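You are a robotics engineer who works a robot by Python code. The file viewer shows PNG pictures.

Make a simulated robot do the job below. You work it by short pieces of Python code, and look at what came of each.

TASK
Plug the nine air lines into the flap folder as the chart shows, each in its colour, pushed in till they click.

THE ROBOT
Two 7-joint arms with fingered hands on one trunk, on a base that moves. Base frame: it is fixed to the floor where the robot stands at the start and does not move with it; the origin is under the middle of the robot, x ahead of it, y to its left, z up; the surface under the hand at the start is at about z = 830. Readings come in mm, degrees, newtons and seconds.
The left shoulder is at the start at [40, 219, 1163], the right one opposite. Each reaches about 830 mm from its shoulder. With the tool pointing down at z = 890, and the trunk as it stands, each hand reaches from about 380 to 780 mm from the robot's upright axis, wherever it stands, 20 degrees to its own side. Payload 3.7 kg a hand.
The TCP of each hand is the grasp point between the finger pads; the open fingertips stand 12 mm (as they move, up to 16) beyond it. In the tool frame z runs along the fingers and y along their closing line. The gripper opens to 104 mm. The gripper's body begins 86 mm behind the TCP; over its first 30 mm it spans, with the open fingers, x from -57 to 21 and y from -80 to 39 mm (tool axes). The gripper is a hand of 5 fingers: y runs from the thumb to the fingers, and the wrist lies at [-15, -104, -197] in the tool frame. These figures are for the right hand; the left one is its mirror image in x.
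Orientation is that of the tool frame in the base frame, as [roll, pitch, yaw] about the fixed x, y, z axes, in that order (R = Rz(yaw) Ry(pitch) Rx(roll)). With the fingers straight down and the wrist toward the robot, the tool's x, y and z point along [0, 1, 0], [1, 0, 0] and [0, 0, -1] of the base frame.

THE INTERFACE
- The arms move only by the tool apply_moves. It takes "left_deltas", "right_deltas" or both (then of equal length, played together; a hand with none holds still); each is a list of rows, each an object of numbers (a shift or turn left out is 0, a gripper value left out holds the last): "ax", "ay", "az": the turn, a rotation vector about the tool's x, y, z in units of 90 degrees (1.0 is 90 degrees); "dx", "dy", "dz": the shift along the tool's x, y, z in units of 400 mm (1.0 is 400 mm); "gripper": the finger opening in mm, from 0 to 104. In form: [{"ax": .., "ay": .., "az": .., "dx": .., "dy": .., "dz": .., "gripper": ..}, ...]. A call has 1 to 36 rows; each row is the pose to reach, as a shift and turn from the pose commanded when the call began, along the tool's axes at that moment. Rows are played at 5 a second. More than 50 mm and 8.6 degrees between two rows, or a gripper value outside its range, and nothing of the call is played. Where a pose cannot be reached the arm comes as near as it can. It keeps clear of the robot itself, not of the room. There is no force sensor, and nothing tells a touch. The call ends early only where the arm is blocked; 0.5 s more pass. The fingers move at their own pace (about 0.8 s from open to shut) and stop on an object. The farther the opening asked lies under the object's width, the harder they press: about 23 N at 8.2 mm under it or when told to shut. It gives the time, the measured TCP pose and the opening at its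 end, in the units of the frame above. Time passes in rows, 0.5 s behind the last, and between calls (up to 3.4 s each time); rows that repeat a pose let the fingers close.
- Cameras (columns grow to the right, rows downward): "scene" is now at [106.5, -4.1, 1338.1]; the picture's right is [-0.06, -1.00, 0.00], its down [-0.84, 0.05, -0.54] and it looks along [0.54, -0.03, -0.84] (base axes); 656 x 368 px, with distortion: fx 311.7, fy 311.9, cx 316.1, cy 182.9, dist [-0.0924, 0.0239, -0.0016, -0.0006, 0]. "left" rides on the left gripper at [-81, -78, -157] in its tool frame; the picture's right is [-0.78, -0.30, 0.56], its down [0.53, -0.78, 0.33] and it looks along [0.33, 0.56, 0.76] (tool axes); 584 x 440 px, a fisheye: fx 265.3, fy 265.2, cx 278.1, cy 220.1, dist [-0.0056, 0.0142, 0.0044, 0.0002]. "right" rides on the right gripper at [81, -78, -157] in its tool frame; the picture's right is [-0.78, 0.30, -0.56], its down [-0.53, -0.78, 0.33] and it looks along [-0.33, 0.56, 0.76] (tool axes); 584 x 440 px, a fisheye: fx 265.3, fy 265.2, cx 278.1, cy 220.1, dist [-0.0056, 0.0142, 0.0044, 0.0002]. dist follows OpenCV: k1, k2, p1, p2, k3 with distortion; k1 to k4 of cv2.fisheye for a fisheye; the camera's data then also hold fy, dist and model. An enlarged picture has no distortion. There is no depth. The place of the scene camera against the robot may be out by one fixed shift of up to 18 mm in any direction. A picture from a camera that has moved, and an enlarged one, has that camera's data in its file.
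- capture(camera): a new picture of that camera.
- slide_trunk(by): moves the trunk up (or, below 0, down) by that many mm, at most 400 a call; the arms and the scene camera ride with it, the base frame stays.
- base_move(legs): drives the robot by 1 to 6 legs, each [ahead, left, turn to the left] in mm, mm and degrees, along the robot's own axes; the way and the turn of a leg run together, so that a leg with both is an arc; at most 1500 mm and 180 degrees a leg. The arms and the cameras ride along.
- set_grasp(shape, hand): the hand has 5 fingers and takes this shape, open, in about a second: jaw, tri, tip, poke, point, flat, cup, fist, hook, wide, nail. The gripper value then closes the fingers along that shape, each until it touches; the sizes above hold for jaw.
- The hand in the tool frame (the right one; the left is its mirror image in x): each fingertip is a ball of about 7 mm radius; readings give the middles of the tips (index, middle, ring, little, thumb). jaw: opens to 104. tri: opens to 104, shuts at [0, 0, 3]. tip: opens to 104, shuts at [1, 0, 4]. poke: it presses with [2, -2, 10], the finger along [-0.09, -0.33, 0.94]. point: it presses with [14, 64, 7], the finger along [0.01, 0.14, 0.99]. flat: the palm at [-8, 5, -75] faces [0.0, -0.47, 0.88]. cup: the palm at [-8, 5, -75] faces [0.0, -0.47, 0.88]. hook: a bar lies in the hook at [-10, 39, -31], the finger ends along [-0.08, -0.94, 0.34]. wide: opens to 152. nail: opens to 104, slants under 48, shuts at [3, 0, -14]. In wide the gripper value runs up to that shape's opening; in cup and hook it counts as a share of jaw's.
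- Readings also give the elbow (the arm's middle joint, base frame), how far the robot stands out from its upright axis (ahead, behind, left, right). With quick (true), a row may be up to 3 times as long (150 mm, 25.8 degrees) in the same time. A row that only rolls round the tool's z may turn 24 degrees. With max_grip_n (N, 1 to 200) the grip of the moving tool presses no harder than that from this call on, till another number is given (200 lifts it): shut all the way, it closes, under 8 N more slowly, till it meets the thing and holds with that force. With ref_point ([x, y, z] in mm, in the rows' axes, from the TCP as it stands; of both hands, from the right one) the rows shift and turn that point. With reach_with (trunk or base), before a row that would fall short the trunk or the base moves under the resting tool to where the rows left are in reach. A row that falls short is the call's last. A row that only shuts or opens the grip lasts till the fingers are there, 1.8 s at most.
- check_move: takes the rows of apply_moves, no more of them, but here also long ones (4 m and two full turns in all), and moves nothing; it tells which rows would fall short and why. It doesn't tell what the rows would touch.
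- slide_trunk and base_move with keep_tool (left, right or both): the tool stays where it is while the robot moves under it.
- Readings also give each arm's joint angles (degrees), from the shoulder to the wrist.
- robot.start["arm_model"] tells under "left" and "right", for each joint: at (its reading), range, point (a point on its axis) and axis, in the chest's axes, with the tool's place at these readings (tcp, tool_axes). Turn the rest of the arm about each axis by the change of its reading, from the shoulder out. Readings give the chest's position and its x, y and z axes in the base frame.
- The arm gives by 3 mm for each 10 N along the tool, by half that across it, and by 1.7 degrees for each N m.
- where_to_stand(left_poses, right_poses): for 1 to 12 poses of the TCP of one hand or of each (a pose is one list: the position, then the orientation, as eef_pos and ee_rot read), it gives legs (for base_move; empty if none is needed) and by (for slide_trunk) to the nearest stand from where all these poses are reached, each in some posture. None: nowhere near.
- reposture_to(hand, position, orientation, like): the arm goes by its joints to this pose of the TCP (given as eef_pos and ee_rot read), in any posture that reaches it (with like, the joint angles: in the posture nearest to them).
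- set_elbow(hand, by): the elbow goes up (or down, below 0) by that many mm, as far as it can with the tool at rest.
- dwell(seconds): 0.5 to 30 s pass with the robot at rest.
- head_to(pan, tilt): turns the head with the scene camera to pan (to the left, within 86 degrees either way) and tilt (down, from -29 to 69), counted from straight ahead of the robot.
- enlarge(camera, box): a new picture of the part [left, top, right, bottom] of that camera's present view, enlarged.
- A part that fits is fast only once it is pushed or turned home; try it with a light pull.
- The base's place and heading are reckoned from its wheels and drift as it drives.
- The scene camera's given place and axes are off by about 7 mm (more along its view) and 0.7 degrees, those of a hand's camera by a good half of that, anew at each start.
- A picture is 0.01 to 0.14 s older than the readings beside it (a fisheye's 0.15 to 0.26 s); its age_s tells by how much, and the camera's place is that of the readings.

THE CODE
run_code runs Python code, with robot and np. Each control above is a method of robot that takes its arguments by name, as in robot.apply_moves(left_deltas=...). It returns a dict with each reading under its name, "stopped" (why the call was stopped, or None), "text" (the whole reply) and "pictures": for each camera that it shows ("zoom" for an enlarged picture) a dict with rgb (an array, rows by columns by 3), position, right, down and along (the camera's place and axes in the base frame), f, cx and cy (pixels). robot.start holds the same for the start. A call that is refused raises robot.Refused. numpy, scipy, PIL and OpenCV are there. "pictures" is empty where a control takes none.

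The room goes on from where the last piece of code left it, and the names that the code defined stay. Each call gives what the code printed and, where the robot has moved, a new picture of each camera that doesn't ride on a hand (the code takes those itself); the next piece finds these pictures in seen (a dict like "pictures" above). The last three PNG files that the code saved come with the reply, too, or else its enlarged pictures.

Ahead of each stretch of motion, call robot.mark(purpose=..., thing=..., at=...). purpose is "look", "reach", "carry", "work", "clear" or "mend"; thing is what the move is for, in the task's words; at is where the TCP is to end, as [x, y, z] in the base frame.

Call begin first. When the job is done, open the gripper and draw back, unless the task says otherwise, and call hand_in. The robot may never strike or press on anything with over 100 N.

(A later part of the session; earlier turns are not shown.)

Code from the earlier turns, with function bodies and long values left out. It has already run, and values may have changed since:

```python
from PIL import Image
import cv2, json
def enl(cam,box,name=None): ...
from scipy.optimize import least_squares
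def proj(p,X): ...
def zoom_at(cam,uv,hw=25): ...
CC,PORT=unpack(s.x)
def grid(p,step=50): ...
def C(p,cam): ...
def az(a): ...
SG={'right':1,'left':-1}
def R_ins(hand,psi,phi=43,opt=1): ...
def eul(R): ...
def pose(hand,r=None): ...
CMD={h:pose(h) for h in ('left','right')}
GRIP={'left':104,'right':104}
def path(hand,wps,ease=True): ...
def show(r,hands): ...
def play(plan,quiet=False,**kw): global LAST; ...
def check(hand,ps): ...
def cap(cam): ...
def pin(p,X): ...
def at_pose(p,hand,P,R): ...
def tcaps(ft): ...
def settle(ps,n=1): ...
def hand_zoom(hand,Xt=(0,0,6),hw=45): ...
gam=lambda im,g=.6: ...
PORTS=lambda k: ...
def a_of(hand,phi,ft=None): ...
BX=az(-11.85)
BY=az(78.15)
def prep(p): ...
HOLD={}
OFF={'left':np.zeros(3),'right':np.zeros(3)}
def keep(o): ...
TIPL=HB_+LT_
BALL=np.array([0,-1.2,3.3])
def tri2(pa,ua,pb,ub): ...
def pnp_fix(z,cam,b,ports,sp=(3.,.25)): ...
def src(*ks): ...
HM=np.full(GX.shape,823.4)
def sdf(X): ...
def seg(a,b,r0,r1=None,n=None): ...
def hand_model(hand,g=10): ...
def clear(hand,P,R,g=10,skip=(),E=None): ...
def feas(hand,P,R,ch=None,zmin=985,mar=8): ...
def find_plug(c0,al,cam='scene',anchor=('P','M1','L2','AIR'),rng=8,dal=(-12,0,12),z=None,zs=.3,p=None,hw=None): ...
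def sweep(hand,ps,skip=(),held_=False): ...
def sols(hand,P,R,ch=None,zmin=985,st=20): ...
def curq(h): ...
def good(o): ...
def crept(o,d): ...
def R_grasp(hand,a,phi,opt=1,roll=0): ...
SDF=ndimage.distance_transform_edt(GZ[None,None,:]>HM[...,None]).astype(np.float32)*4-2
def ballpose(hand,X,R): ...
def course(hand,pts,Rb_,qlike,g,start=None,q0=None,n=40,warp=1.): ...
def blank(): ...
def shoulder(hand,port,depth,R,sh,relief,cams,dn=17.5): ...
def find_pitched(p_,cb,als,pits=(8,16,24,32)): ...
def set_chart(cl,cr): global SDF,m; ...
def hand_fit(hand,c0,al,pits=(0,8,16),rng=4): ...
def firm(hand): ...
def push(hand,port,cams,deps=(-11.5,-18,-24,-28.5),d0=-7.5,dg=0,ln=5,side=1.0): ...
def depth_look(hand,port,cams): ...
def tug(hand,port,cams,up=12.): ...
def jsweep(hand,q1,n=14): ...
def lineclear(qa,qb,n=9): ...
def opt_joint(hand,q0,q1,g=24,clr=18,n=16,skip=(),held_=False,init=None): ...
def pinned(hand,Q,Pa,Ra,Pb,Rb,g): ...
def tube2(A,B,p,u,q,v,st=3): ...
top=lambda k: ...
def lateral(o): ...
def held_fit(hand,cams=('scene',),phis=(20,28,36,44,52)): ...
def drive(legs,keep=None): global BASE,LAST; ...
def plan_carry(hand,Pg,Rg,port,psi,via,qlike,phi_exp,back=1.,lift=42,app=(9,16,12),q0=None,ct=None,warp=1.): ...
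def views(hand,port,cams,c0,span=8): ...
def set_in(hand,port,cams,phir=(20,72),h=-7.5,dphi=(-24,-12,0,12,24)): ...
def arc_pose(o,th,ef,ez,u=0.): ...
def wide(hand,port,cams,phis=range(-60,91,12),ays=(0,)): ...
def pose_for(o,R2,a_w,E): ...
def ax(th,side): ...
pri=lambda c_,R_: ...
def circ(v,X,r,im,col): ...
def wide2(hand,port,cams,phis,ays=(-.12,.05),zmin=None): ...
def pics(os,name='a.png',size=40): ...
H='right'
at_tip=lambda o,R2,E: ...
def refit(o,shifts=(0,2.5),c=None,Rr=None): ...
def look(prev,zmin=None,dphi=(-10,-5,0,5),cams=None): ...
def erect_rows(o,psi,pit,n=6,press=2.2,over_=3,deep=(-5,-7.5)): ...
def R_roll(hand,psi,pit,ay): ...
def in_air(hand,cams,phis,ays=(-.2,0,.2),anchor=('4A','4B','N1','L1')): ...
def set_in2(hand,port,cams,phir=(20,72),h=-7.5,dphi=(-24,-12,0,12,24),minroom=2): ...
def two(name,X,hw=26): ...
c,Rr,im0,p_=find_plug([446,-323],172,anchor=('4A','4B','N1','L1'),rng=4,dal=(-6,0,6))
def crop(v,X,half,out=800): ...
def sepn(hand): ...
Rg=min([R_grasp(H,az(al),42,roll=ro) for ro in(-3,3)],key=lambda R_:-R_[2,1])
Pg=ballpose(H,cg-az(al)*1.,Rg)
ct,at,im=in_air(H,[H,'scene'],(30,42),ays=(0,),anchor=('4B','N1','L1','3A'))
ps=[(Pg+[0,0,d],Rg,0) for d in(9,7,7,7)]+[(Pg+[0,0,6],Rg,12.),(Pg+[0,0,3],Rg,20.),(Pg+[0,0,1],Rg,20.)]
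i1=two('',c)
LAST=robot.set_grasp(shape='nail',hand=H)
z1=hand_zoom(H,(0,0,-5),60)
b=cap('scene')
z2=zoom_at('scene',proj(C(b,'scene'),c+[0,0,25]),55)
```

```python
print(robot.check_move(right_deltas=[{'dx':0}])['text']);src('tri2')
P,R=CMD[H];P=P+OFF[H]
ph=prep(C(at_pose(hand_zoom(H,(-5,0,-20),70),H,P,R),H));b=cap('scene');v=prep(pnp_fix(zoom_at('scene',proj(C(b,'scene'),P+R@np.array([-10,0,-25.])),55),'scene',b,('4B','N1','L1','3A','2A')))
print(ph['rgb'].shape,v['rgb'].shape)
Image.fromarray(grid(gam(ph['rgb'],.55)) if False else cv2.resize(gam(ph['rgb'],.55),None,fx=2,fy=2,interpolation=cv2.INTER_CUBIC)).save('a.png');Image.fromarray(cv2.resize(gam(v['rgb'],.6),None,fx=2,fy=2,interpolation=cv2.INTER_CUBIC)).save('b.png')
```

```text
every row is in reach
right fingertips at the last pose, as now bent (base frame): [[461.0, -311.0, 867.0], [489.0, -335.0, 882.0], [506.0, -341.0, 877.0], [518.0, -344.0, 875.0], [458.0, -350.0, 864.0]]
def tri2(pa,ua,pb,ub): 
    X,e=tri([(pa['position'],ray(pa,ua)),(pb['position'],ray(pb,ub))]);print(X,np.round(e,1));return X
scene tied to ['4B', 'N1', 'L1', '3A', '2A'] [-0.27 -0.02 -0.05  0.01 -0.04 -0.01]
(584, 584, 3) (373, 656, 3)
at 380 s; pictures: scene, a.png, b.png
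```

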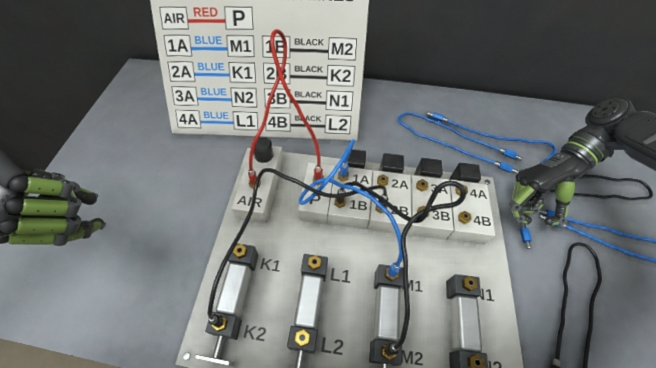

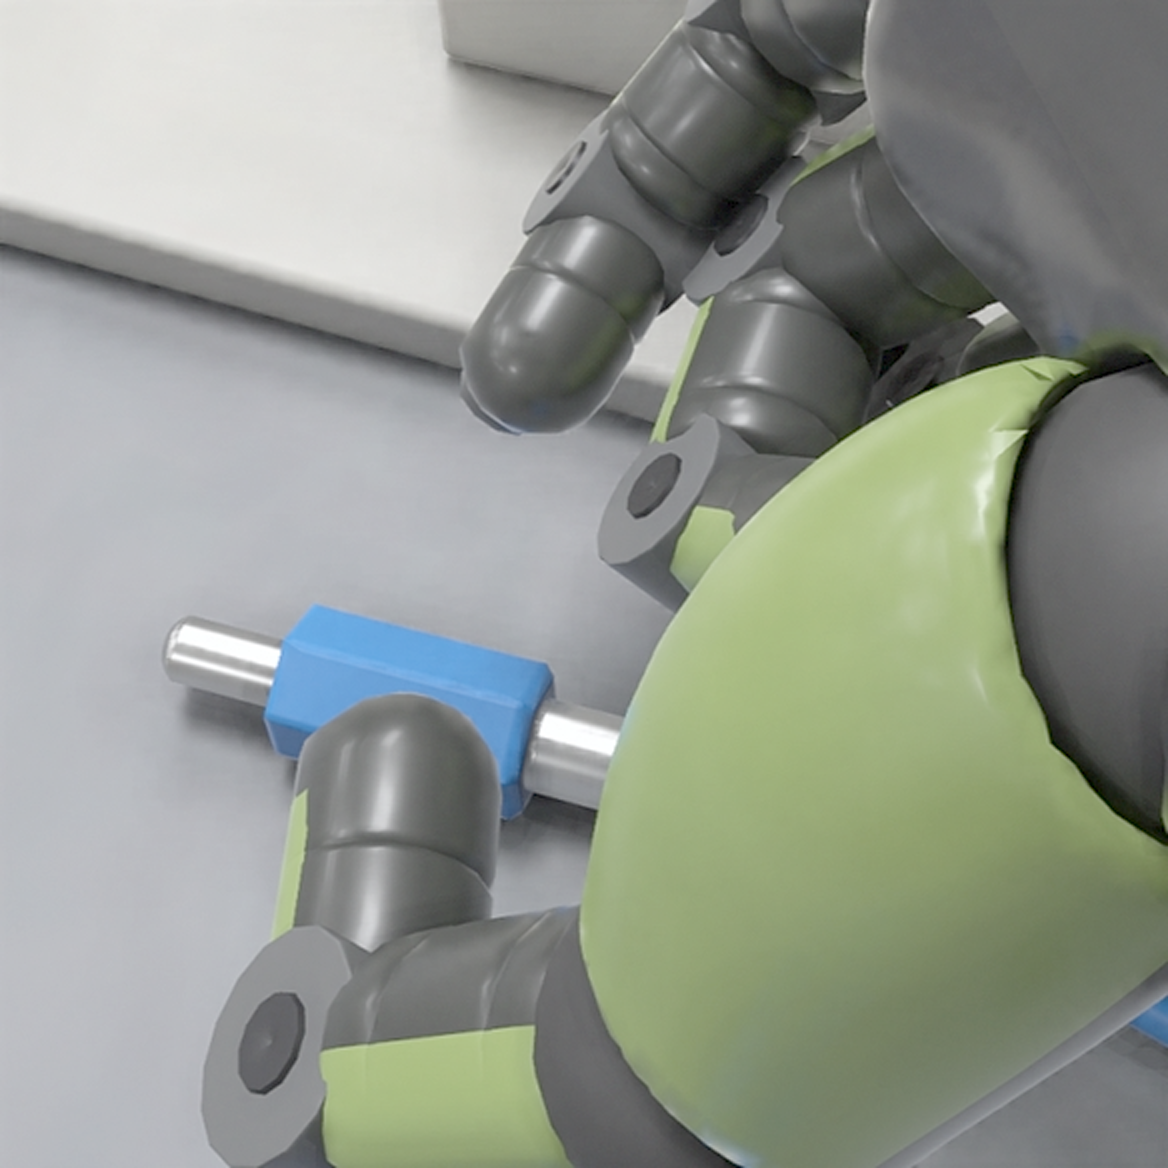

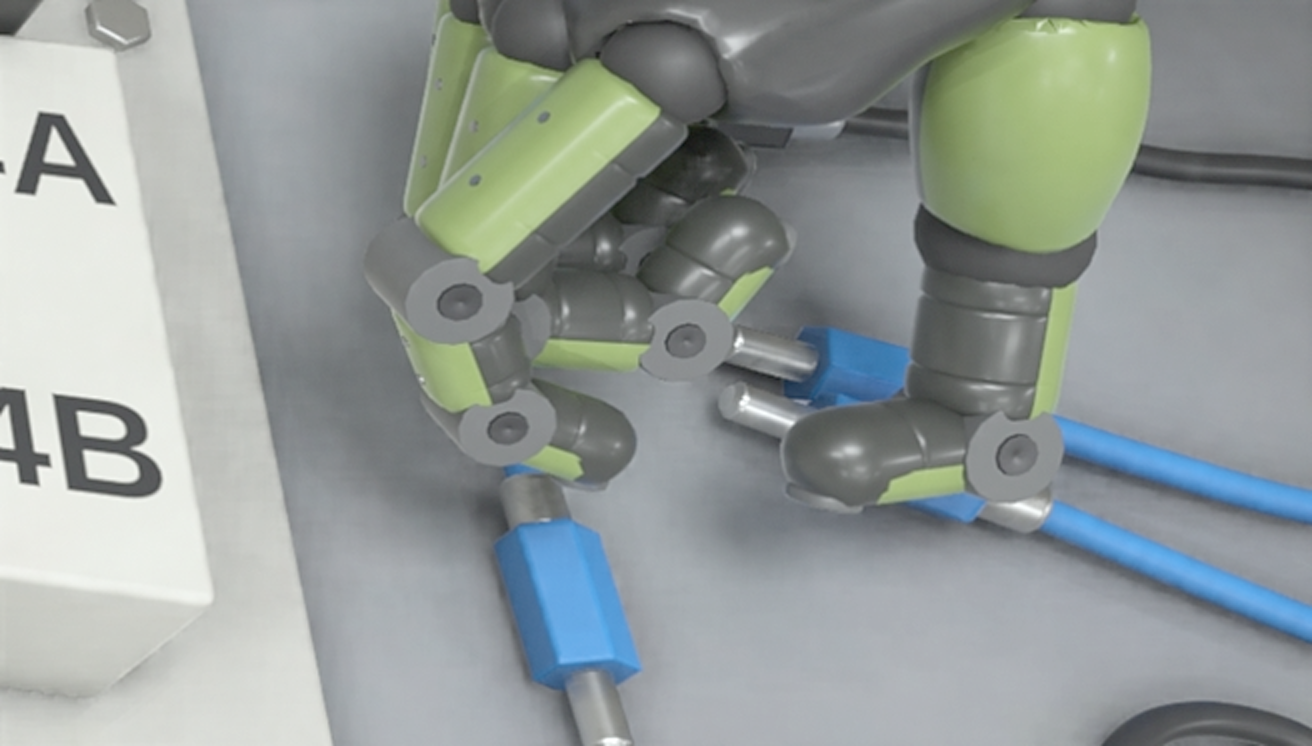

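```python
for n,a_,b_ in(('mid DIP pin',(653,485),(684,340)),('thumb IP pin',(270,1042),(1017,454)),('index DIP pin',(567,168),(507,428)),('thumb tip',(400,790),(838,452)),('index tip',(540,355),(593,440)),('plug hex front',(290,675),(597,680))):
    X=tri2(ph,np.array(a_)/2.,v,np.array(b_)/2.);print(n,(R.T@(X-P)).round(1))
blank()
```

```text
[ 475.24 -325.56  876.54] [1.4 1.4]
mid DIP pin [ -1.5   1.6 -32.5]
[ 453.96 -372.11  872.61] [1.8 1.8]
thumb IP pin [  8.8 -47.5 -21.5]
[ 462.71 -291.12  875.06] [1.8 1.8]
index DIP pin [  9.   34.  -18.8]
[ 458.33 -349.42  866.54] [1.3 1.3]
thumb tip [  2.9 -24.8 -17. ]
[ 462.42 -308.46  869.3 ] [2. 2.]
index tip [  4.3  16.5 -16.6]
[ 436.32 -321.48  829.04] [2. 2.]
plug hex front [-4.1 -1.9 28.9]
at 380 s; pictures: a.png
```

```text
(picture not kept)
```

```python
tcaps_tip,hm_tip,BALL_tip=tcaps,hand_model,BALL.copy()
def tcaps_nail(ft): return [(ft[0],ft[0]+[-1,18,-3],8.),(ft[0]+[-1,18,-3],np.array([3,44,-38.]),9.),(ft[4],ft[4]+[0,-23,-5],8.5),(ft[4]+[0,-23,-5],np.array([0,-45,-45.]),10),(np.array([0,-45,-55.]),np.array([0,-45,-75.]),17),(np.array([-9,1,-34.]),np.array([-9,25,-36.]),9)]
def hm_nail(hand,g=10):
    h=g/2+6
    S=seg((1,h+5,-14),(1,h+16,-16),8)+seg((1,h+16,-16),(3,h+28,-38),9)+seg((3,h+28,-38),(8,25,-88),11)+seg((1,-h-9,-14),(1,-h-26,-18),8.5)+seg((1,-h-26,-18),(0,-45,-45),10)+seg((0,-45,-45),(0,-45,-85),13,17)
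    for x,z_ in((-10,0),(-28,-8),(-46,-16)): S+=seg((x*.9,0,-32+z_),(x,26,-34+z_),8)+seg((x,26,-34+z_),(x,22,-92+z_*.6),11)
    for x in(-36,-16,2): S+=seg((x,12,-100),(x*.6-6,-45,-132),21)
    S+=seg((-15,-55,-140),(-15,-80,-170),38,42)+[np.r_[-15,-104,-197,55]]+[np.r_[84,-84,-168,24]]+seg((70,-90,-175),(20,-100,-190),12)
    S=np.array(S);S[:,0]*=SG[hand];return S
def use(shape,hand='right'):
    global tcaps,hand_model,BALL
    tcaps,hand_model,BALL=(tcaps_tip,hm_tip,BALL_tip) if shape=='tip' else (tcaps_nail,hm_nail,np.array([2.2*SG[hand],-3.,-13.8]))
use('nail')
for psi in(70,76,82):
  for pit in(22,26,30,34):
    R2=R_ins(H,psi,pit);row=[]
    for dep in(-7.5,-14):
        Pn=PORT['2A']+[0,0,TIPL+dep+4]-R2@BALL;row.append(np.round(clear(H,Pn,R2)[:3],1))
    print(psi,pit,row,len([s_ for s_ in feas(H,Pn,R2,zmin=975,mar=3) if s_[0][5]<0 and s_[0][6]<0 and s_[0][4]>0]))
blank()
```

```text
70 22 [array([-7.9,  2. ,  4.5]), array([-8.1,  1.8,  7.2])] 1
70 26 [array([-2.5,  1.4,  4.1]), array([-5.8,  1.2,  6.1])] 3
70 30 [array([6.3, 0.6, 3.6]), array([1.2, 0.6, 5.1])] 4
70 34 [array([11.3, -0. ,  3.2]), array([4.8, 0.1, 4.1])] 5
76 22 [array([-7.4,  5.5,  7.9]), array([-7.6,  5.9, 10.4])] 2
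76 26 [array([-2.3,  5.4,  7.4]), array([-5.5,  5.9,  9.7])] 3
76 30 [array([6.4, 5.2, 7. ]), array([1.4, 5.5, 9.1])] 3
76 34 [array([11.3,  4.7,  6.5]), array([4.8, 4.8, 8.4])] 4
82 22 [array([3.8, 8.7, 9.8]), array([ 3.7,  9.1, 12.9])] 1
82 26 [array([7.2, 8.5, 9.7]), array([ 4.4,  9. , 12.8])] 2
82 30 [array([11.1,  8.3,  9.6]), array([ 4.6,  8.6, 12.4])] 3
82 34 [array([11.3,  8.1,  9.5]), array([ 4.8,  8.1, 11.7])] 4
at 380 s; pictures: a.png
```

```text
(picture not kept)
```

```python
c,Rr,im0,p_=find_plug([447,-323],172,anchor=('4B','N1','L1','3A'),rng=4,dal=(0,));al=eul(Rr)[2]
Rg=R_grasp(H,az(al),10);cg=np.r_[c[:2]+[1.8,.3],826.6];Pg=ballpose(H,cg-az(al)*4.,Rg)
ps=path(H,[(Pg+[0,0,14],Rg,24.,20),(Pg+[0,0,5],Rg,24.,9),(Pg,Rg,24.,3)]);t=check(H,ps);print(len(ps),t);sweep(H,ps)
def two(X,hw=55,Xt=None):
    z1=hand_zoom(H,tuple(BALL+[0,0,3]) if Xt is None else Xt,40);b=cap('scene');z2=zoom_at('scene',proj(C(b,'scene'),X),hw)
    return np.hstack([cv2.resize(gam(z1['rgb'],.6),(482,482)),cv2.resize(gam(z2['rgb'],.7),(848,482))])
if 'every row' in t:
    robot.mark(purpose='reach',thing='blue air line plug for port 2A',at=list(Pg))
    play({H:ps+[ps[-1]]});i1=two(c,40)
    play({H:[(Pg,Rg,0)]*2},max_grip_n=6);i2=two(c,40);print(sepn(H),LAST[H+'_fingertips'])
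    Image.fromarray(np.vstack([i1,i2])).save('a.png')
```

```text
scene tied to ['4B', 'N1', 'L1', '3A'] [-0.23  0.02 -0.12  0.   -0.04 -0.02]
plug [ 447.9 -322.3  830.1] az 171.0 pitch -0.2 [(103, 114)]
7 every row is in reach
right 
hard  27 22 17 11 3 0 -3
plugs 99 99 99 99 99 99 99
arch  99 99 99 99 99 99 99
tips  99 99 99 99 99 99 99
right t 382.1 pos [ 452.8 -323.3  812.8] err [ 0.7  -0.77  1.85] rot err 0.56 gap 24.4 q [ 62.  83. -90.  86. 130. -68. -92.] elbow [223.5, -429.7, 1148.2] chest z 1175.4
right t 383.2 pos [ 451.9 -321.4  812.5] err [-0.2   1.13  1.55] rot err 0.40 gap 12.8 q [ 62.  83. -91.  86. 130. -68. -92.] elbow [226.8, -433.6, 1146.7] chest z 1175.4
27.0 [[4.2, 12.1, -14.0], [-8.4, -3.9, -50.2], [-25.3, -7.0, -58.1], [-35.6, -8.6, -64.3], [2.8, -14.9, -15.9]]
at 383 s; pictures: scene, a.png
```

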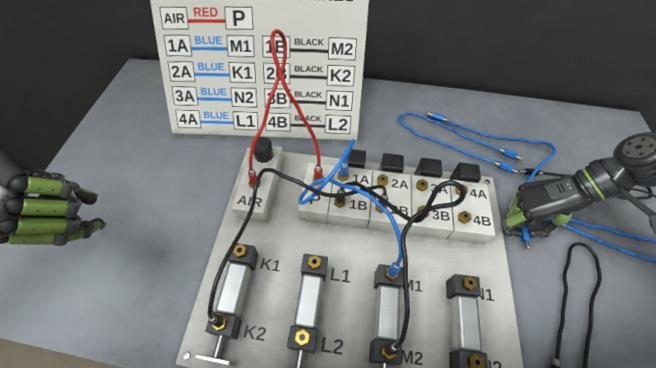

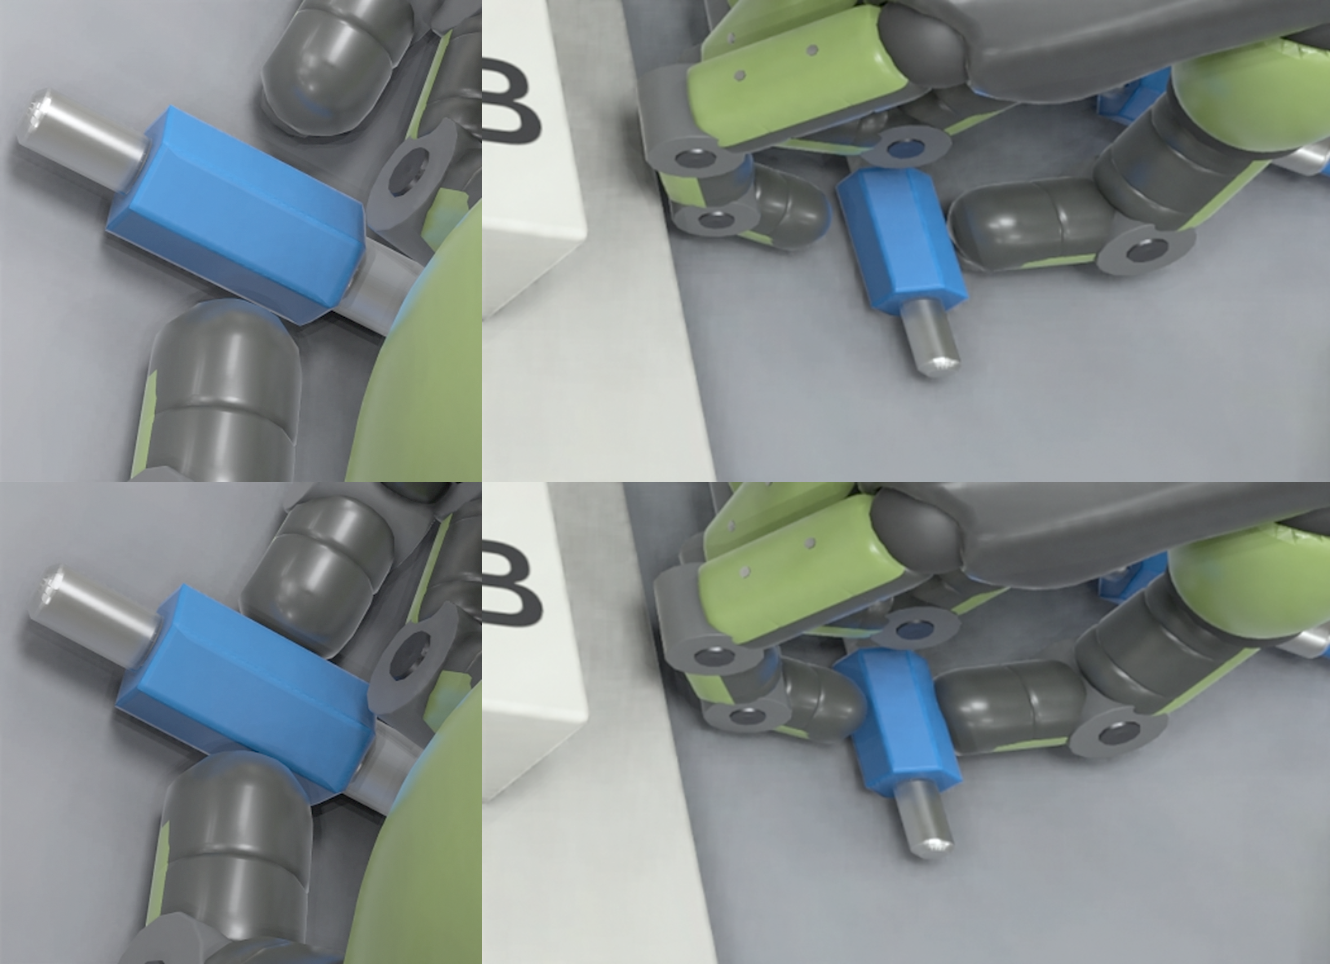

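```python
robot.mark(purpose='carry',thing='blue air line plug to port 2A',at=list(Pg+[0,0,30]))
play({H:[(Pg+[0,0,d],Rg,0) for d in(6,14)]});i1=two(c+[0,0,12],40);print(sepn(H),LAST[H+'_fingertips']);ims=[i1]
if sepn(H)>20:
    play({H:[(Pg+[0,0,d],Rg,0) for d in(20,26,30)]},max_grip_n=16);ims.append(two(c+[0,0,28],40));print(sepn(H),LAST[H+'_fingertips'])
Image.fromarray(np.vstack(ims)).save('a.png')
```

```text
right t 384.3 pos [ 451.9 -321.5  827.1] err [-0.2   1.03  2.15] rot err 0.40 gap 9.6 q [ 63.  84. -90.  88. 129. -69. -90.] elbow [222.5, -432.7, 1152.0] chest z 1175.4
26.3 [[4.1, 11.7, -12.5], [-9.0, -2.8, -56.7], [-25.8, -5.3, -64.8], [-36.1, -6.5, -68.4], [2.1, -14.6, -15.8]]
right t 385.4 pos [ 452.6 -322.1  841.6] err [0.5  0.43 0.65] rot err 0.40 gap 8.9 q [ 64.  85. -88.  89. 129. -71. -89.] elbow [216.1, -434.3, 1155.1] chest z 1175.4
24.6 [[4.0, 9.9, -14.2], [-8.8, -2.1, -58.6], [-26.0, -3.5, -65.2], [-36.8, -5.2, -70.3], [2.8, -14.7, -14.6]]
at 385 s; pictures: scene, a.png
```

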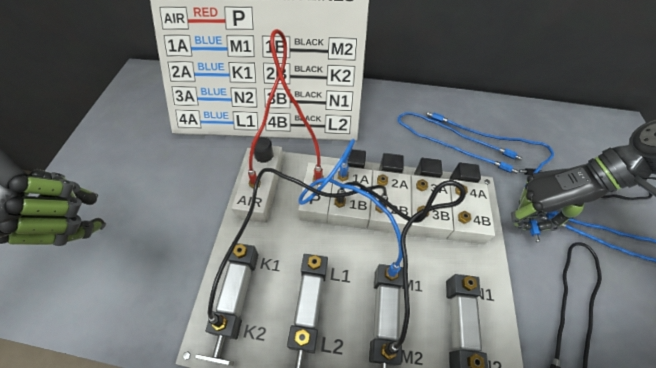

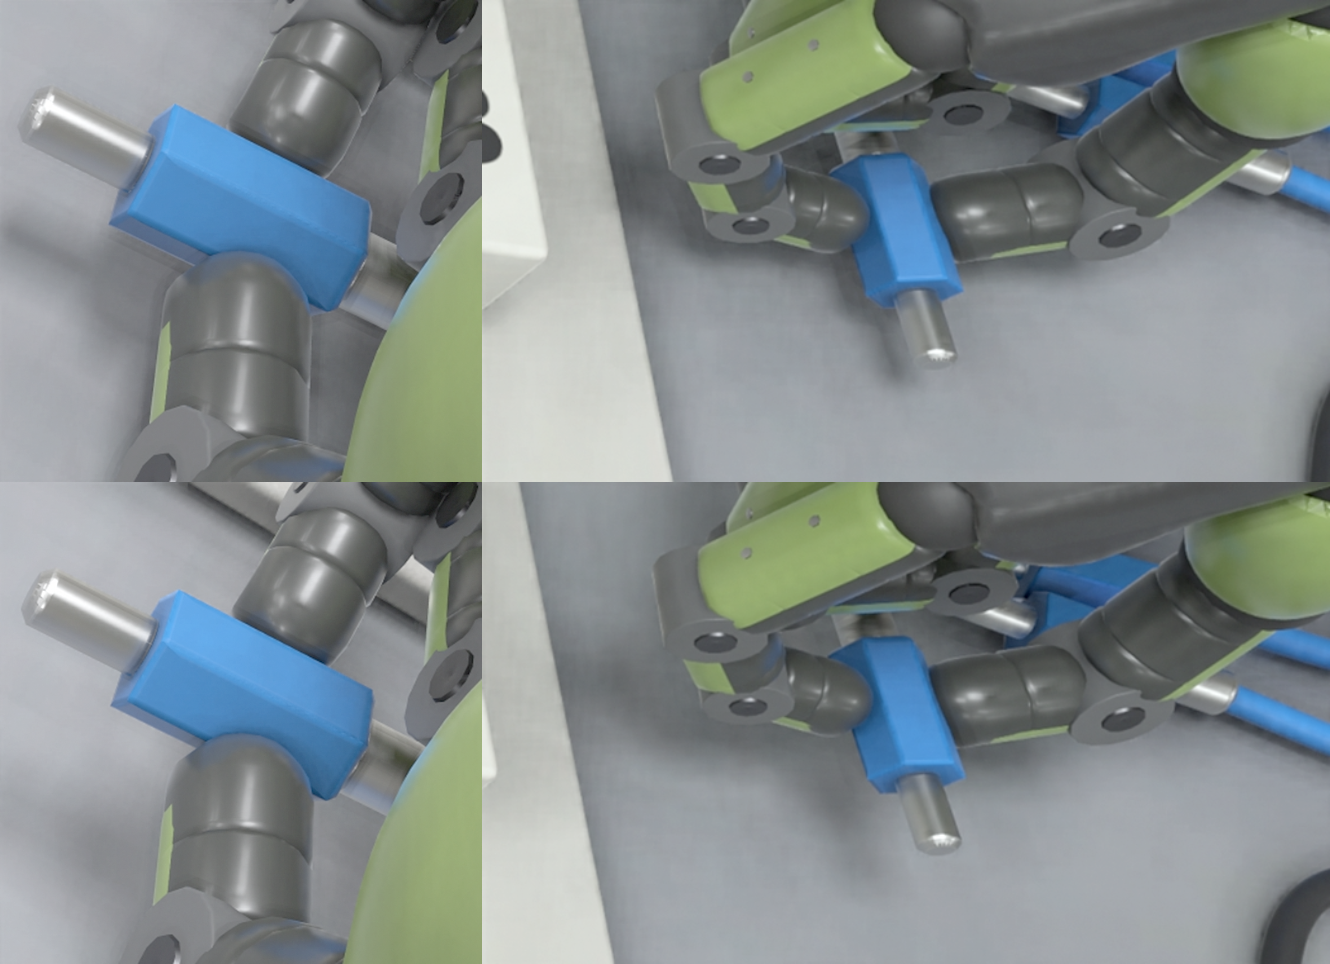

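```python
ct,at,im=in_air(H,[H],(4,12,20),ays=(0,));Image.fromarray(im).save('a.png');HOLD[H]=(ct,at)
def carry_to(hand,port,Rh,via,qlike,ct,at,app=(2,-8,14),h=12,warp=1.,v=45):
    Ph=PORTS(port)+[0,0,h]-Rh@(ct+TIPL*at)-OFF[hand]
    wps=[w+(v,) for w in course(hand,list(via)+[Ph+app],Rh,qlike,0,warp=warp)]+[(Ph,Rh,0,9)]
    cps=settle(path(hand,wps));t=check(hand,cps[::2]+cps[-1:] if len(cps)>36 else cps);print(len(cps),t);sweep(hand,cps,held_=True);return cps,'every row' in t
Rh=R_ins(H,79,27);sols(H,PORT['2A']+[0,0,42]-Rh@BALL,Rh,zmin=960,st=10)
cps,ok=carry_to(H,'2A',Rh,[[485,-300,900],[535,-215,965],[556,-115,955]],[42,44,-45,84,127,-98,-162],ct,a_of(H,14),warp=.9)
for p in cps: print(p[0].round(),(p[1]@at).round(2))
```

```text
held [  5.1  -2.9 -15. ] [ 0.98 -0.01  0.18] phi 10.3 world [-0.99  0.15 -0.  ] [(191, 243)]
   [  35.   34.  -24.   81.  114. -108. -155.] [ 342. -291.  969.]
   [  39.   40.  -34.   81.  121. -102. -158.] [ 344. -314.  992.]
   [  45.   44.  -45.   81.  127.  -97. -162.] [ 348. -332. 1018.]
   [ 35.  34. -24.  81. -66. 108.  25.] [ 342. -291.  969.]
   [ 39.  40. -34.  81. -59. 102.  22.] [ 344. -314.  992.]
   [ 45.  44. -45.  81. -53.  97.  18.] [ 348. -332. 1018.]
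   [ 52.  48. -58.  81. -46.  92.  14.] [ 354. -345. 1046.]
   [ 61.  51. -73.  81. -38.  87.   9.] [ 362. -354. 1076.]
   [ 71.  52. -89.  81. -30.  83.   3.] [ 372. -357. 1106.]
   [  81.   51. -104.   81.  -22.   80.   -3.] [ 382. -355. 1136.]
   [  90.   49. -119.   81.  -13.   78.  -10.] [ 394. -348. 1165.]
   [  97.   45. -132.   81.   -5.   77.  -16.] [ 406. -335. 1192.]
q [ 60.  85. -84.  89. 128. -71. -89.] -> [  44.   44.  -43.   82.  127.  -98. -160.]
18 every row is in reach
right 
hard  51 56 61 70 74 76 76 78 78 75 70 63 57 49 30 21 13 13
plugs 99 99 99 99 99 99 99 99 99 99 91 72 54 37 23 16 9 9
arch  99 99 99 99 99 99 99 99 99 99 96 77 58 39 22 15 9 9
tips  99 99 99 99 99 99 99 99 99 99 93 74 56 40 30 28 27 27
[ 466. -314.  867.] [-1.    0.04 -0.06]
[ 479. -306.  889.] [-0.99 -0.07 -0.11]
[ 491. -294.  909.] [-0.97 -0.17 -0.18]
[ 502. -280.  927.] [-0.94 -0.26 -0.24]
[ 513. -263.  942.] [-0.89 -0.33 -0.32]
[ 523. -244.  954.] [-0.83 -0.4  -0.39]
[ 532. -224.  963.] [-0.76 -0.45 -0.46]
[ 539. -203.  967.] [-0.68 -0.49 -0.54]
[ 546. -180.  967.] [-0.6  -0.51 -0.62]
[ 551. -158.  965.] [-0.51 -0.51 -0.69]
[ 554. -135.  960.] [-0.42 -0.5  -0.76]
[ 556. -113.  954.] [-0.33 -0.47 -0.82]
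[557. -92. 948.] [-0.23 -0.43 -0.87]
[556. -71. 941.] [-0.14 -0.36 -0.92]
[556. -50. 933.] [-0.05 -0.29 -0.96]
[555. -44. 926.] [-0.05 -0.28 -0.96]
[554. -40. 919.] [-0.05 -0.28 -0.96]
[554. -40. 919.] [-0.05 -0.28 -0.96]
at 385 s; pictures: scene, a.png
```

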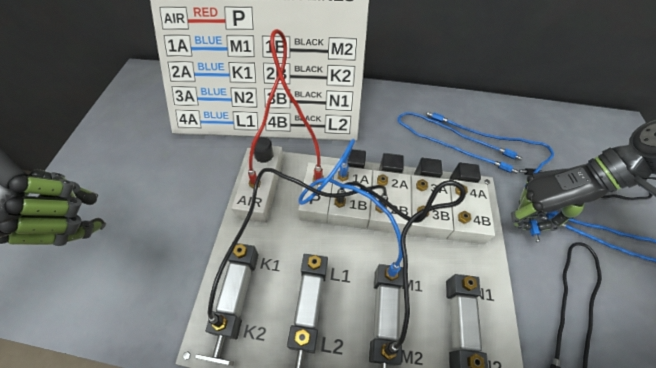

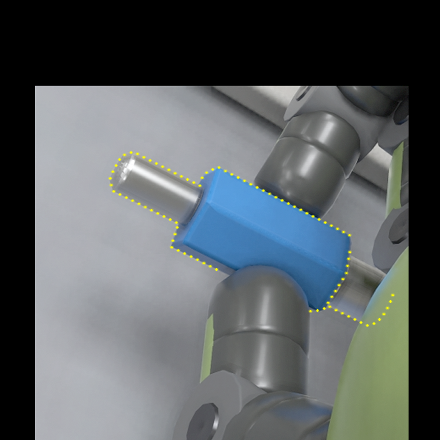

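```python
def pickR(o,psi,minclear=-1,pmax=72,pmin=18):
    hand=o['hand'];ay=o['at'][1]
    for pit in np.arange(max(o['phi'],pmin),pmax,1.5):
        R2=R_roll(hand,psi,pit,ay);p=at_tip(o,R2,np.array([0,0,-4.]))
        if clear(hand,p[0]+OFF[hand],R2)[0]>minclear and 'every row' in check(hand,path(hand,[(p[0]+[0,0,6],R2,0)])+[p]): return R2,pit
    return None,None
def land(o,psi,cams,maxtilt=26,h=-7.5,**kw):
    hand,port=o['hand'],o['port'];out=[o];rate=0.
    if not good(o): print('NOT LANDED, unsure');return out
    for k in range(3):
        oc=crept(o,rate*.9);fin_=dict(oc);fin_['phi']=o['phi']+rate*.9;R2,pit=pickR(fin_,psi,**kw)
        if R2 is None or pit-o['phi']>maxtilt: print('NOT LANDED, tilt',pit);return out
        p=at_tip(oc,R2,np.array([0,0,4.]));r=play({hand:settle(path(hand,[p+(8,)]))},quiet=True)
        if r['stopped'] or np.linalg.norm(pose(hand)[0]-p[0])>7: print('NOT LANDED, short');show(r,[hand]);return out
        o2=look(o,dphi=np.array([-10,-5,0,5,10])+rate*1.4,cams=cams);out.append(o2)
        if not good(o2): print('NOT LANDED');return out
        rate=np.clip((o2['phi']-o['phi'])/(o2['t']-o['t']),-8,8);o=o2
        if np.linalg.norm(o2['tip'][:2])<6.5 and -o2['Rr'][2,0]>np.cos(np.radians(maxtilt)): break
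    else: print('NOT LANDED, restless');return out
    keep(o);oc=crept(o,rate if abs(rate)>1 else 0);R=CMD[hand][1];a=R@oc['at'];tl=np.linalg.norm(a[:2]);print('rate %.1f'%rate);e=np.linalg.norm(o['tip'][:2])
    ps=[at_tip(oc,R,np.array([0,0,1.8+3*tl])-np.r_[a[:2],0]*1.5)]*(2 if e>1.5 else 1)
    if tl<.12: ps+=[at_tip(oc,R,np.array([0,0,z_])) for z_ in(-.5,-4,h)]
    else: ps+=[at_tip(oc,R,E) for E in(np.array([0,0,-.5]),np.array([0,0,-2.5])+a*1,np.array([0,0,-3])+a*2.5)]
    play({hand:ps});out.append(look(o,zmin=PORTS(port)[2],dphi=(-6,0,6),cams=cams));return out
robot.mark(purpose='carry',thing='blue air line plug to port 2A',at=list(cps[-1][0]-[0,0,19]))
play({H:cps},max_grip_n=20);print(sepn(H));out=None
if sepn(H)>17:
    o=wide2(H,'2A',[H,'scene'],range(-14,47,12),ays=(0,));out=land(o,80,[H,'scene']);pics(out,size=32)
else: blank()
```

```text
right t 390.0 pos [555.7 -40.2 919.6] err [ 2.18 -0.27  0.81] rot err 0.49 gap 7.8 q [  54.   49.  -63.   82.  137.  -89. -167.] elbow [357.5, -350.0, 1054.8] chest z 1174.3
22.2
t 390.0 tip [ -6.  -12.5  16.9] uv -3.3 -13.5 tilt 39.0 phi -11.7 axis [-0.2  -0.6  -0.78] ct [  6.9  -2.9 -16.6] [(187, 233), (28, 37)] [0.58 0.3 ] [-1.3 -0.3  0.4] [  4.    9.9 -14.2   2.6 -12.3 -14.6]
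NOT LANDED, tilt 18.0
at 391 s; pictures: scene, a.png
```

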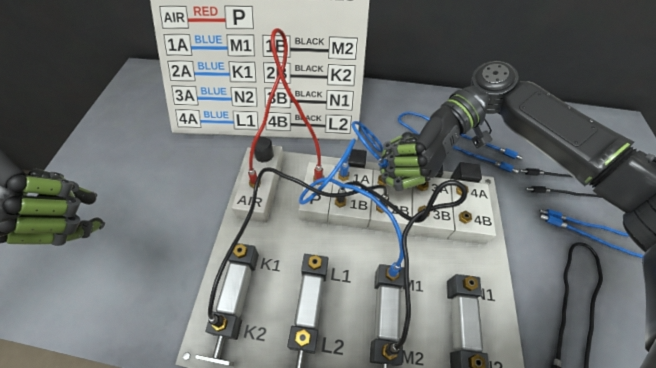

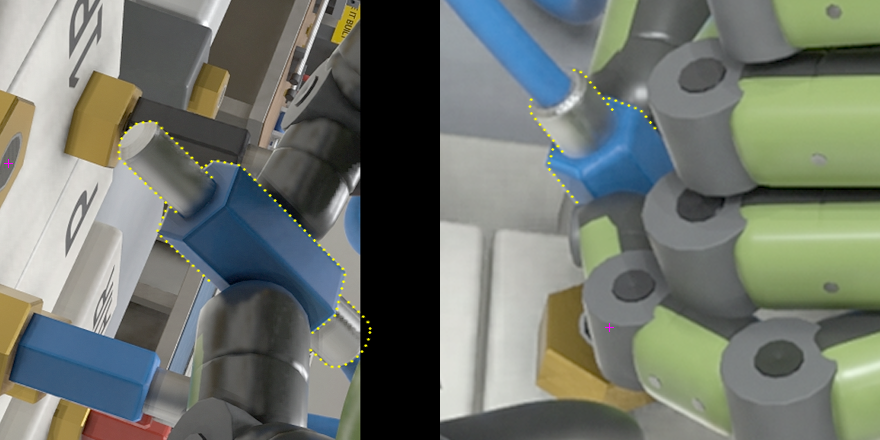

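```python
s=cap('scene');h=cap(H);z=enl('scene',[320,80,560,215])
Image.fromarray(cv2.resize(z['rgb'],(1312,738))).save('a.png');Image.fromarray(cv2.resize(gam(h['rgb'],.7),(1168,880))).save('b.png')
o=look(o,dphi=(-20,-10,0));l=cap('left');Image.fromarray(cv2.resize(enl('left',[220,230,400,400])['rgb'],(800,800))).save('c.png')
```

```text
t 390.0 tip [ -5.6 -14.8  18.3] tilt 43.0 phi -15.9 axis [-0.18 -0.66 -0.73] ct [  6.8  -3.  -17.2] [(177, 229), (26, 37)] [0.56 0.3 ] [-1.6 -0.4  0.3] [  4.    9.9 -14.2   2.6 -12.3 -14.6]
at 398 s; pictures: a.png, b.png, c.png
```

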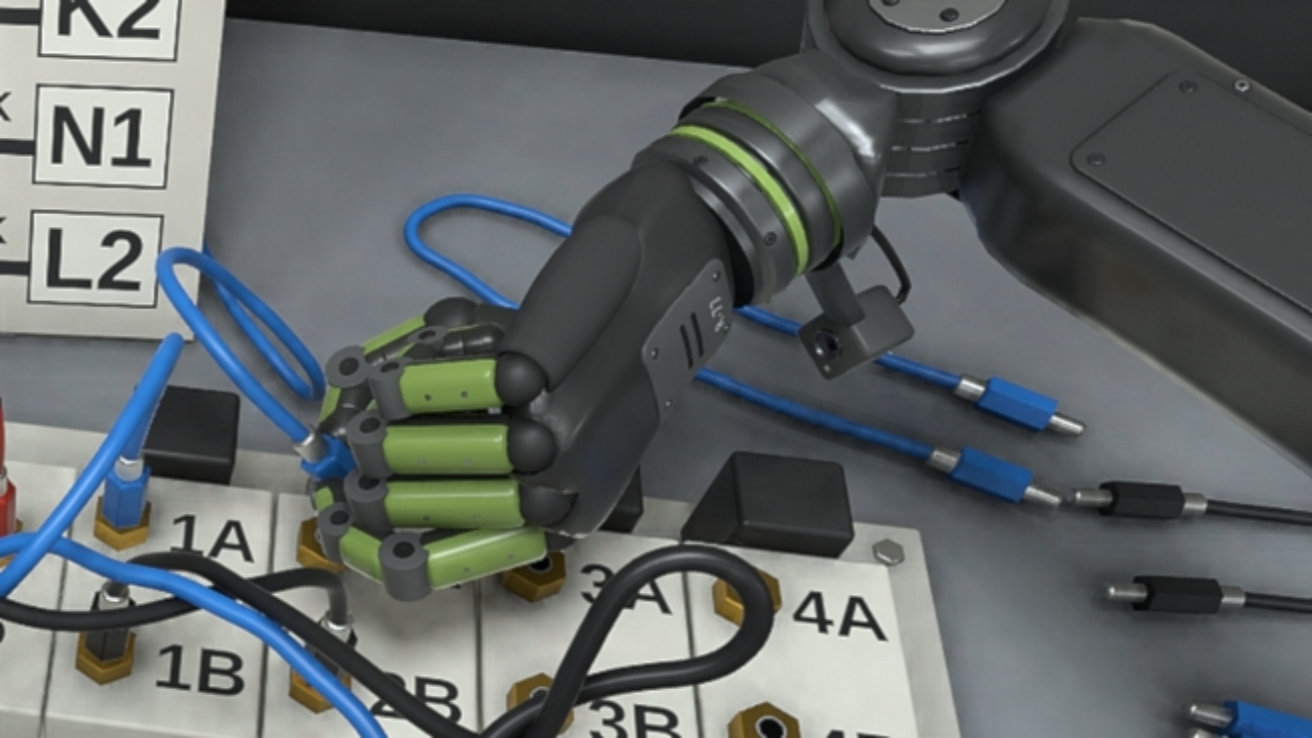

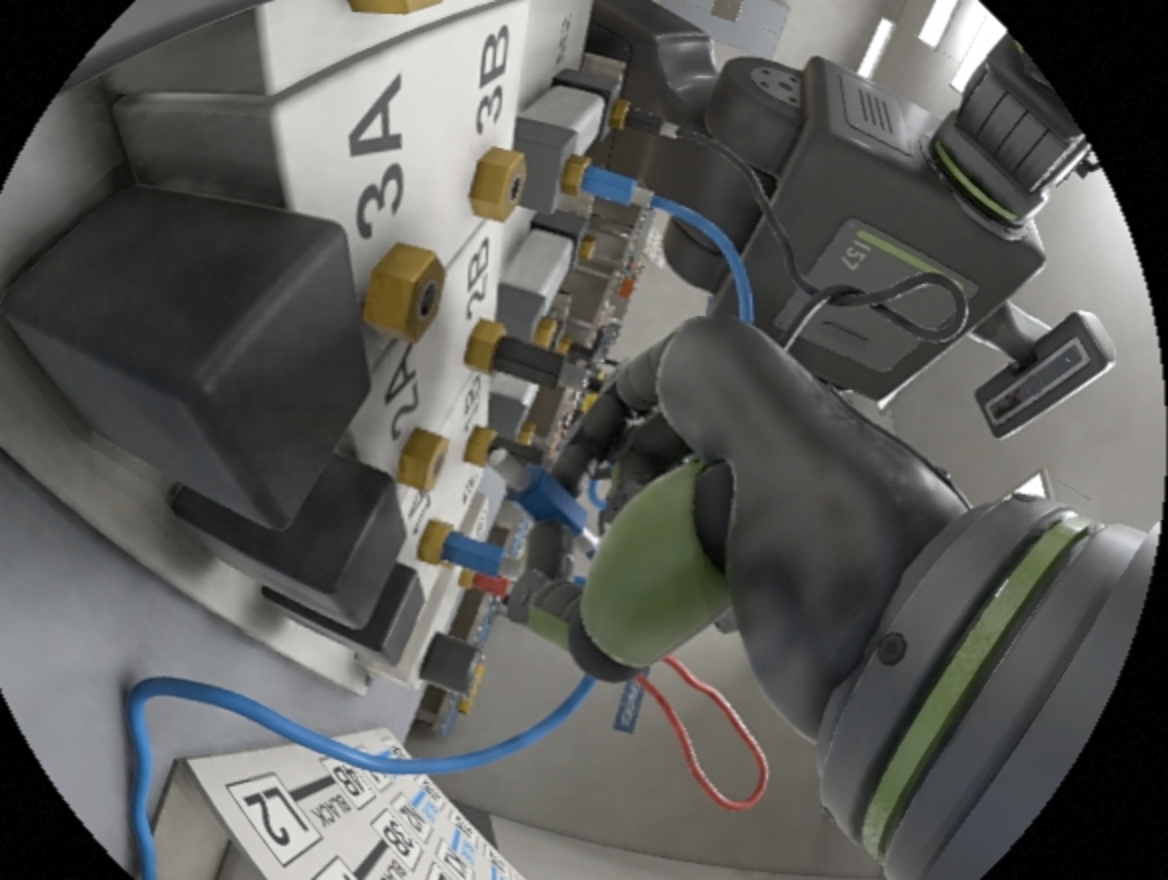

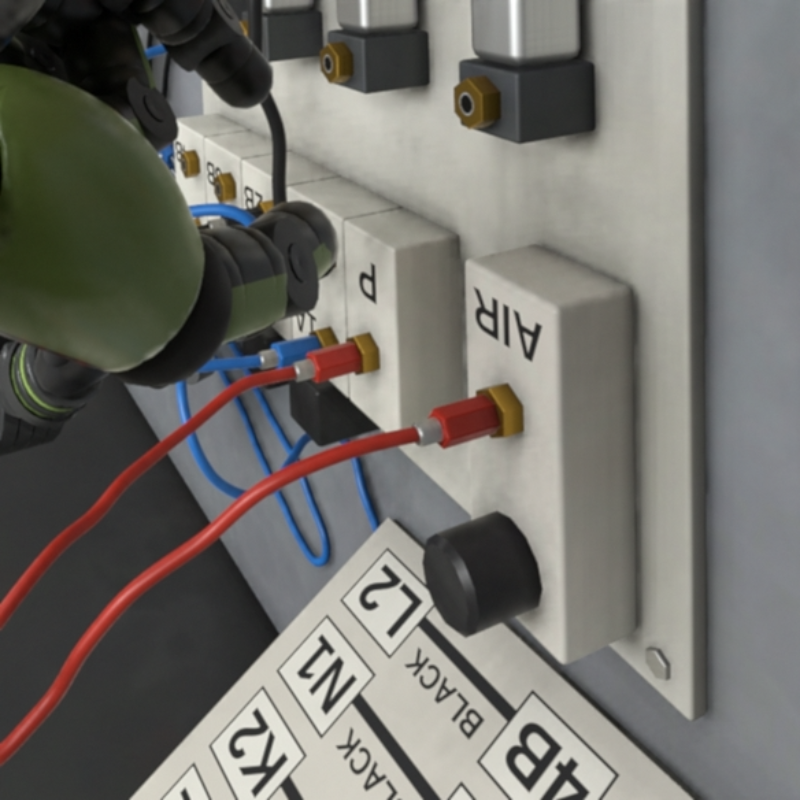

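```python
X0=PORT['3A']
for v_ in range(8,26,2): print(v_,round(float(sdf((X0+BX*40+BY*v_+[0,0,-4])[None])[0]),1),end='; ')
print()
for v_ in range(-30,-12,2): print(v_,round(float(sdf((X0+BX*40+BY*v_+[0,0,-4])[None])[0]),1),end='; ')
P,R=CMD[H];ph=C(at_pose(enl(H,[0,40,300,340]),H,o['P'],R),H);im=np.ascontiguousarray(gam(ph['rgb'],.5));k=1.7;im=cv2.resize(im,None,fx=k,fy=k,interpolation=cv2.INTER_CUBIC)
for port in('3A','2A'):
    Q=np.array([PORT[port]+BX*u+BY*v_+[0,0,z_] for u,v_,z_ in((24,15.5,4.4),(60,15.5,4.4),(60,-21,4.4),(24,-21,4.4))]);uv=pin(prep(ph),Q)*k
    cv2.polylines(im,[uv.astype(np.int32)],True,(255,255,0),1)
Image.fromarray(im).save('a.png')
```

```text
8 -2.0; 10 -2.0; 12 -2.0; 14 -1.6; 16 0.3; 18 2.3; 20 4.2; 22 6.2; 24 8.1; 
-30 5.9; -28 4.1; -26 2.7; -24 1.3; -22 -0.2; -20 -1.5; -18 -2.0; -16 -2.0; -14 -2.0;
at 401 s; pictures: a.png
```

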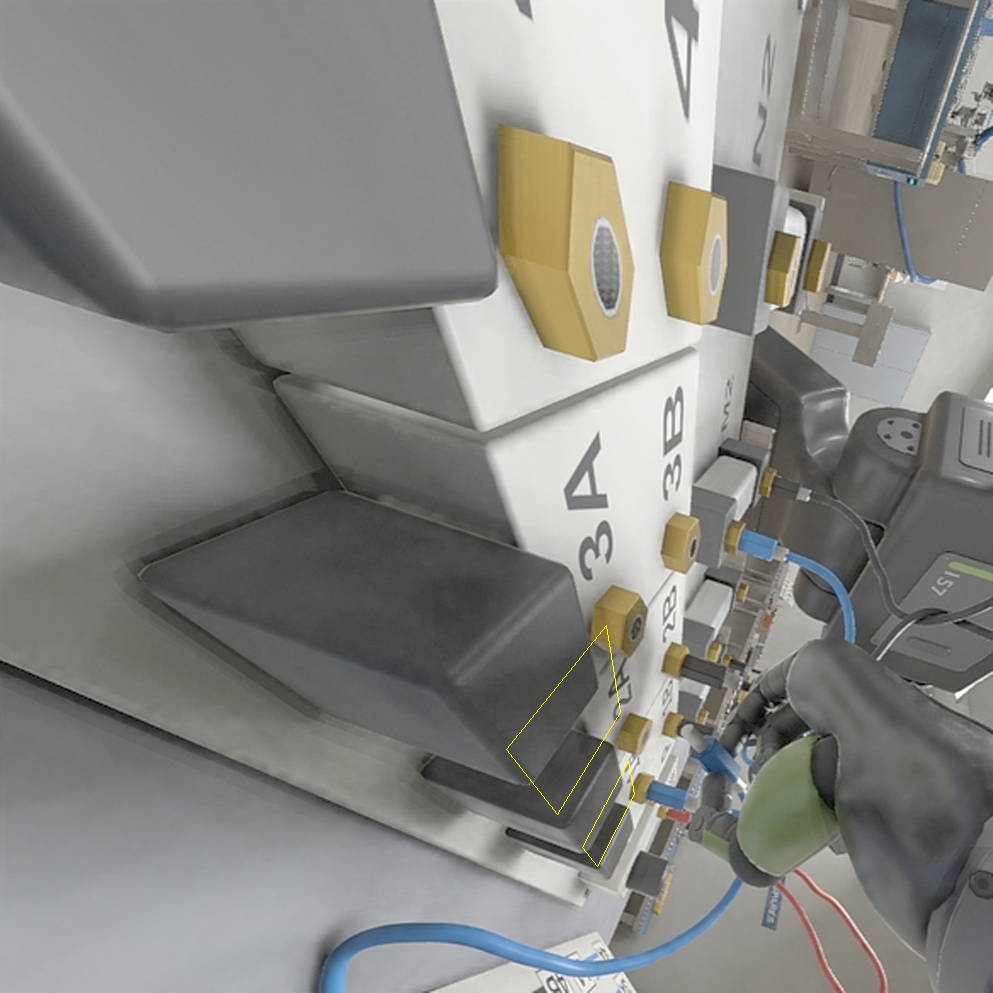

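```python
pp=prep(ph);obs=[('3A',1,0,(445,690)),('3A',0,0,(570,566)),('3A',0,1,(600,686)),('3A',1,1,(529,787)),('4A',1,1,(155,330)),('4A',0,1,(500,295)),('2A',1,0,(556,829)),('2A',0,0,(614,742)),('2A',1,1,(583,856))]
pts=[('3A',(636,627)),('4A',(607,265)),('4B',(716,264)),('3B',(693,548)),('2A',(643,735))]
def f_(x):
    r=[pin(pp,(PORT[k_]+BX*x[i]+BY*x[2+j]+[0,0,x[4]]+x[5:8])[None])[0]*k-u for k_,i,j,u in obs]+[pin(pp,(PORT[k_]+x[5:8])[None])[0]*k-u for k_,u in pts]
    return np.concatenate(r)
r_=least_squares(f_,[24,60,-21,15,4,0,0,0],loss='soft_l1',f_scale=3);print(r_.x.round(1),r_.fun.round(0))
b=cap('scene');v=prep(pnp_fix(enl('scene',[330,130,500,226]),'scene',b,('4B','N1','L1','4A')));im=cv2.resize(np.ascontiguousarray(gam(v['rgb'],.5)),None,fx=2,fy=2);x=r_.x
for port in('1A','2A','3A','4A'):
    Q=np.array([PORT[port]+BX*x[i]+BY*x[2+j]+[0,0,x[4]] for i,j in((0,0),(0,1),(1,1),(1,0))]);cv2.polylines(im,[(pin(v,Q)*2).astype(np.int32)],True,(255,255,0),1)
Image.fromarray(im).save('a.png')
```

```text
[ 25.8  59.  -35.4   2.1   0.7   0.1   0.4  -1.2] [-1. -4.  0.  3. -2.  1. -1. -1. -1. -1.  8.  2.  6. -0. -3.  3.  0. -2. -1. -1.  1. -1.  0.  1. -1. -1. -0.  2.]
scene tied to ['4B', 'N1', 'L1'] [-0.27  0.11 -0.26 -0.01 -0.04 -0.03]
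at 405 s; pictures: a.png
```

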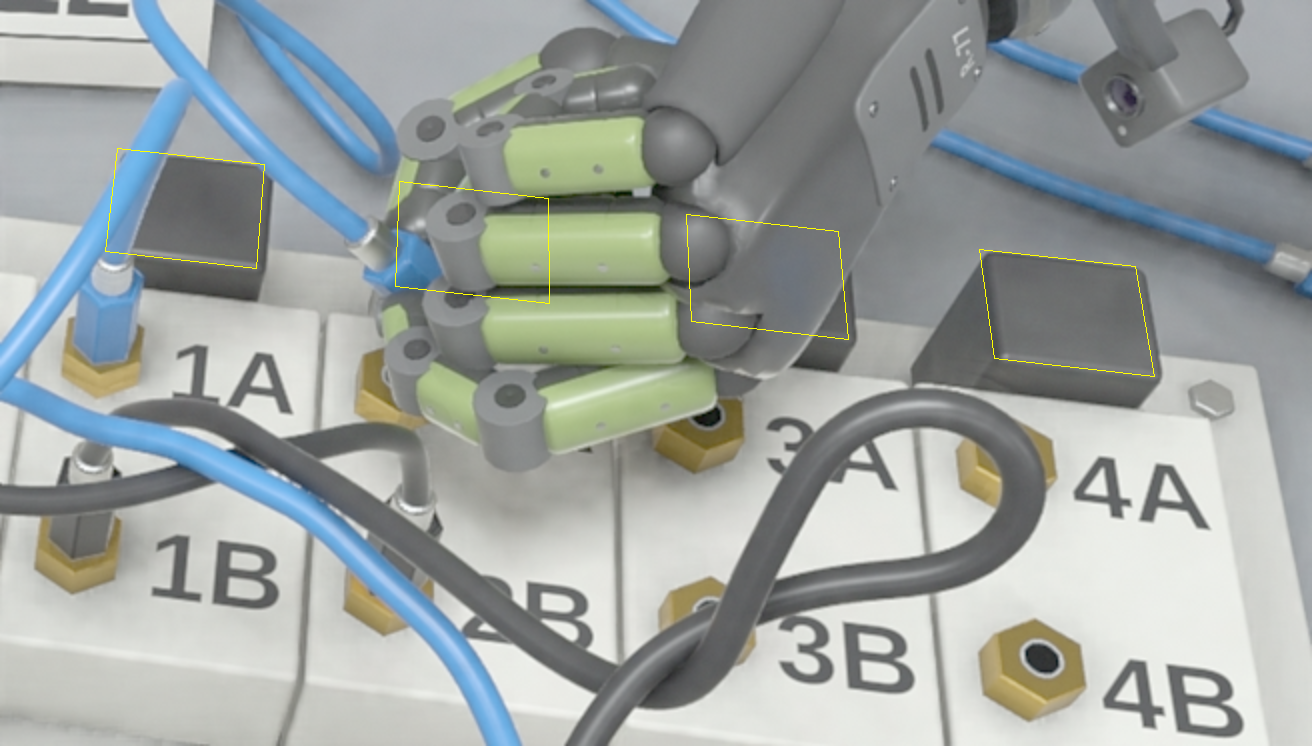

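```python
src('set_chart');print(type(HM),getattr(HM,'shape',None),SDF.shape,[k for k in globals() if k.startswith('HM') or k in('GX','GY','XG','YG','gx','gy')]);blank()
```

```text
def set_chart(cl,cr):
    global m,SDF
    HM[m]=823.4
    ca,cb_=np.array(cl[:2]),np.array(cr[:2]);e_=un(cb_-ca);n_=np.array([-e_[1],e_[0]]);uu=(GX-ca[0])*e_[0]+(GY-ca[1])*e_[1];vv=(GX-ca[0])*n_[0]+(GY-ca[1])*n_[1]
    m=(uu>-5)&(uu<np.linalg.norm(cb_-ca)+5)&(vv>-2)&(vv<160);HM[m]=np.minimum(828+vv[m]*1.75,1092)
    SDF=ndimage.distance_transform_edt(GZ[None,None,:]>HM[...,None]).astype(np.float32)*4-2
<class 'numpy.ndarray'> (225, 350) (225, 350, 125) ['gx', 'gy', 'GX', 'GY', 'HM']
at 405 s; pictures: a.png
```

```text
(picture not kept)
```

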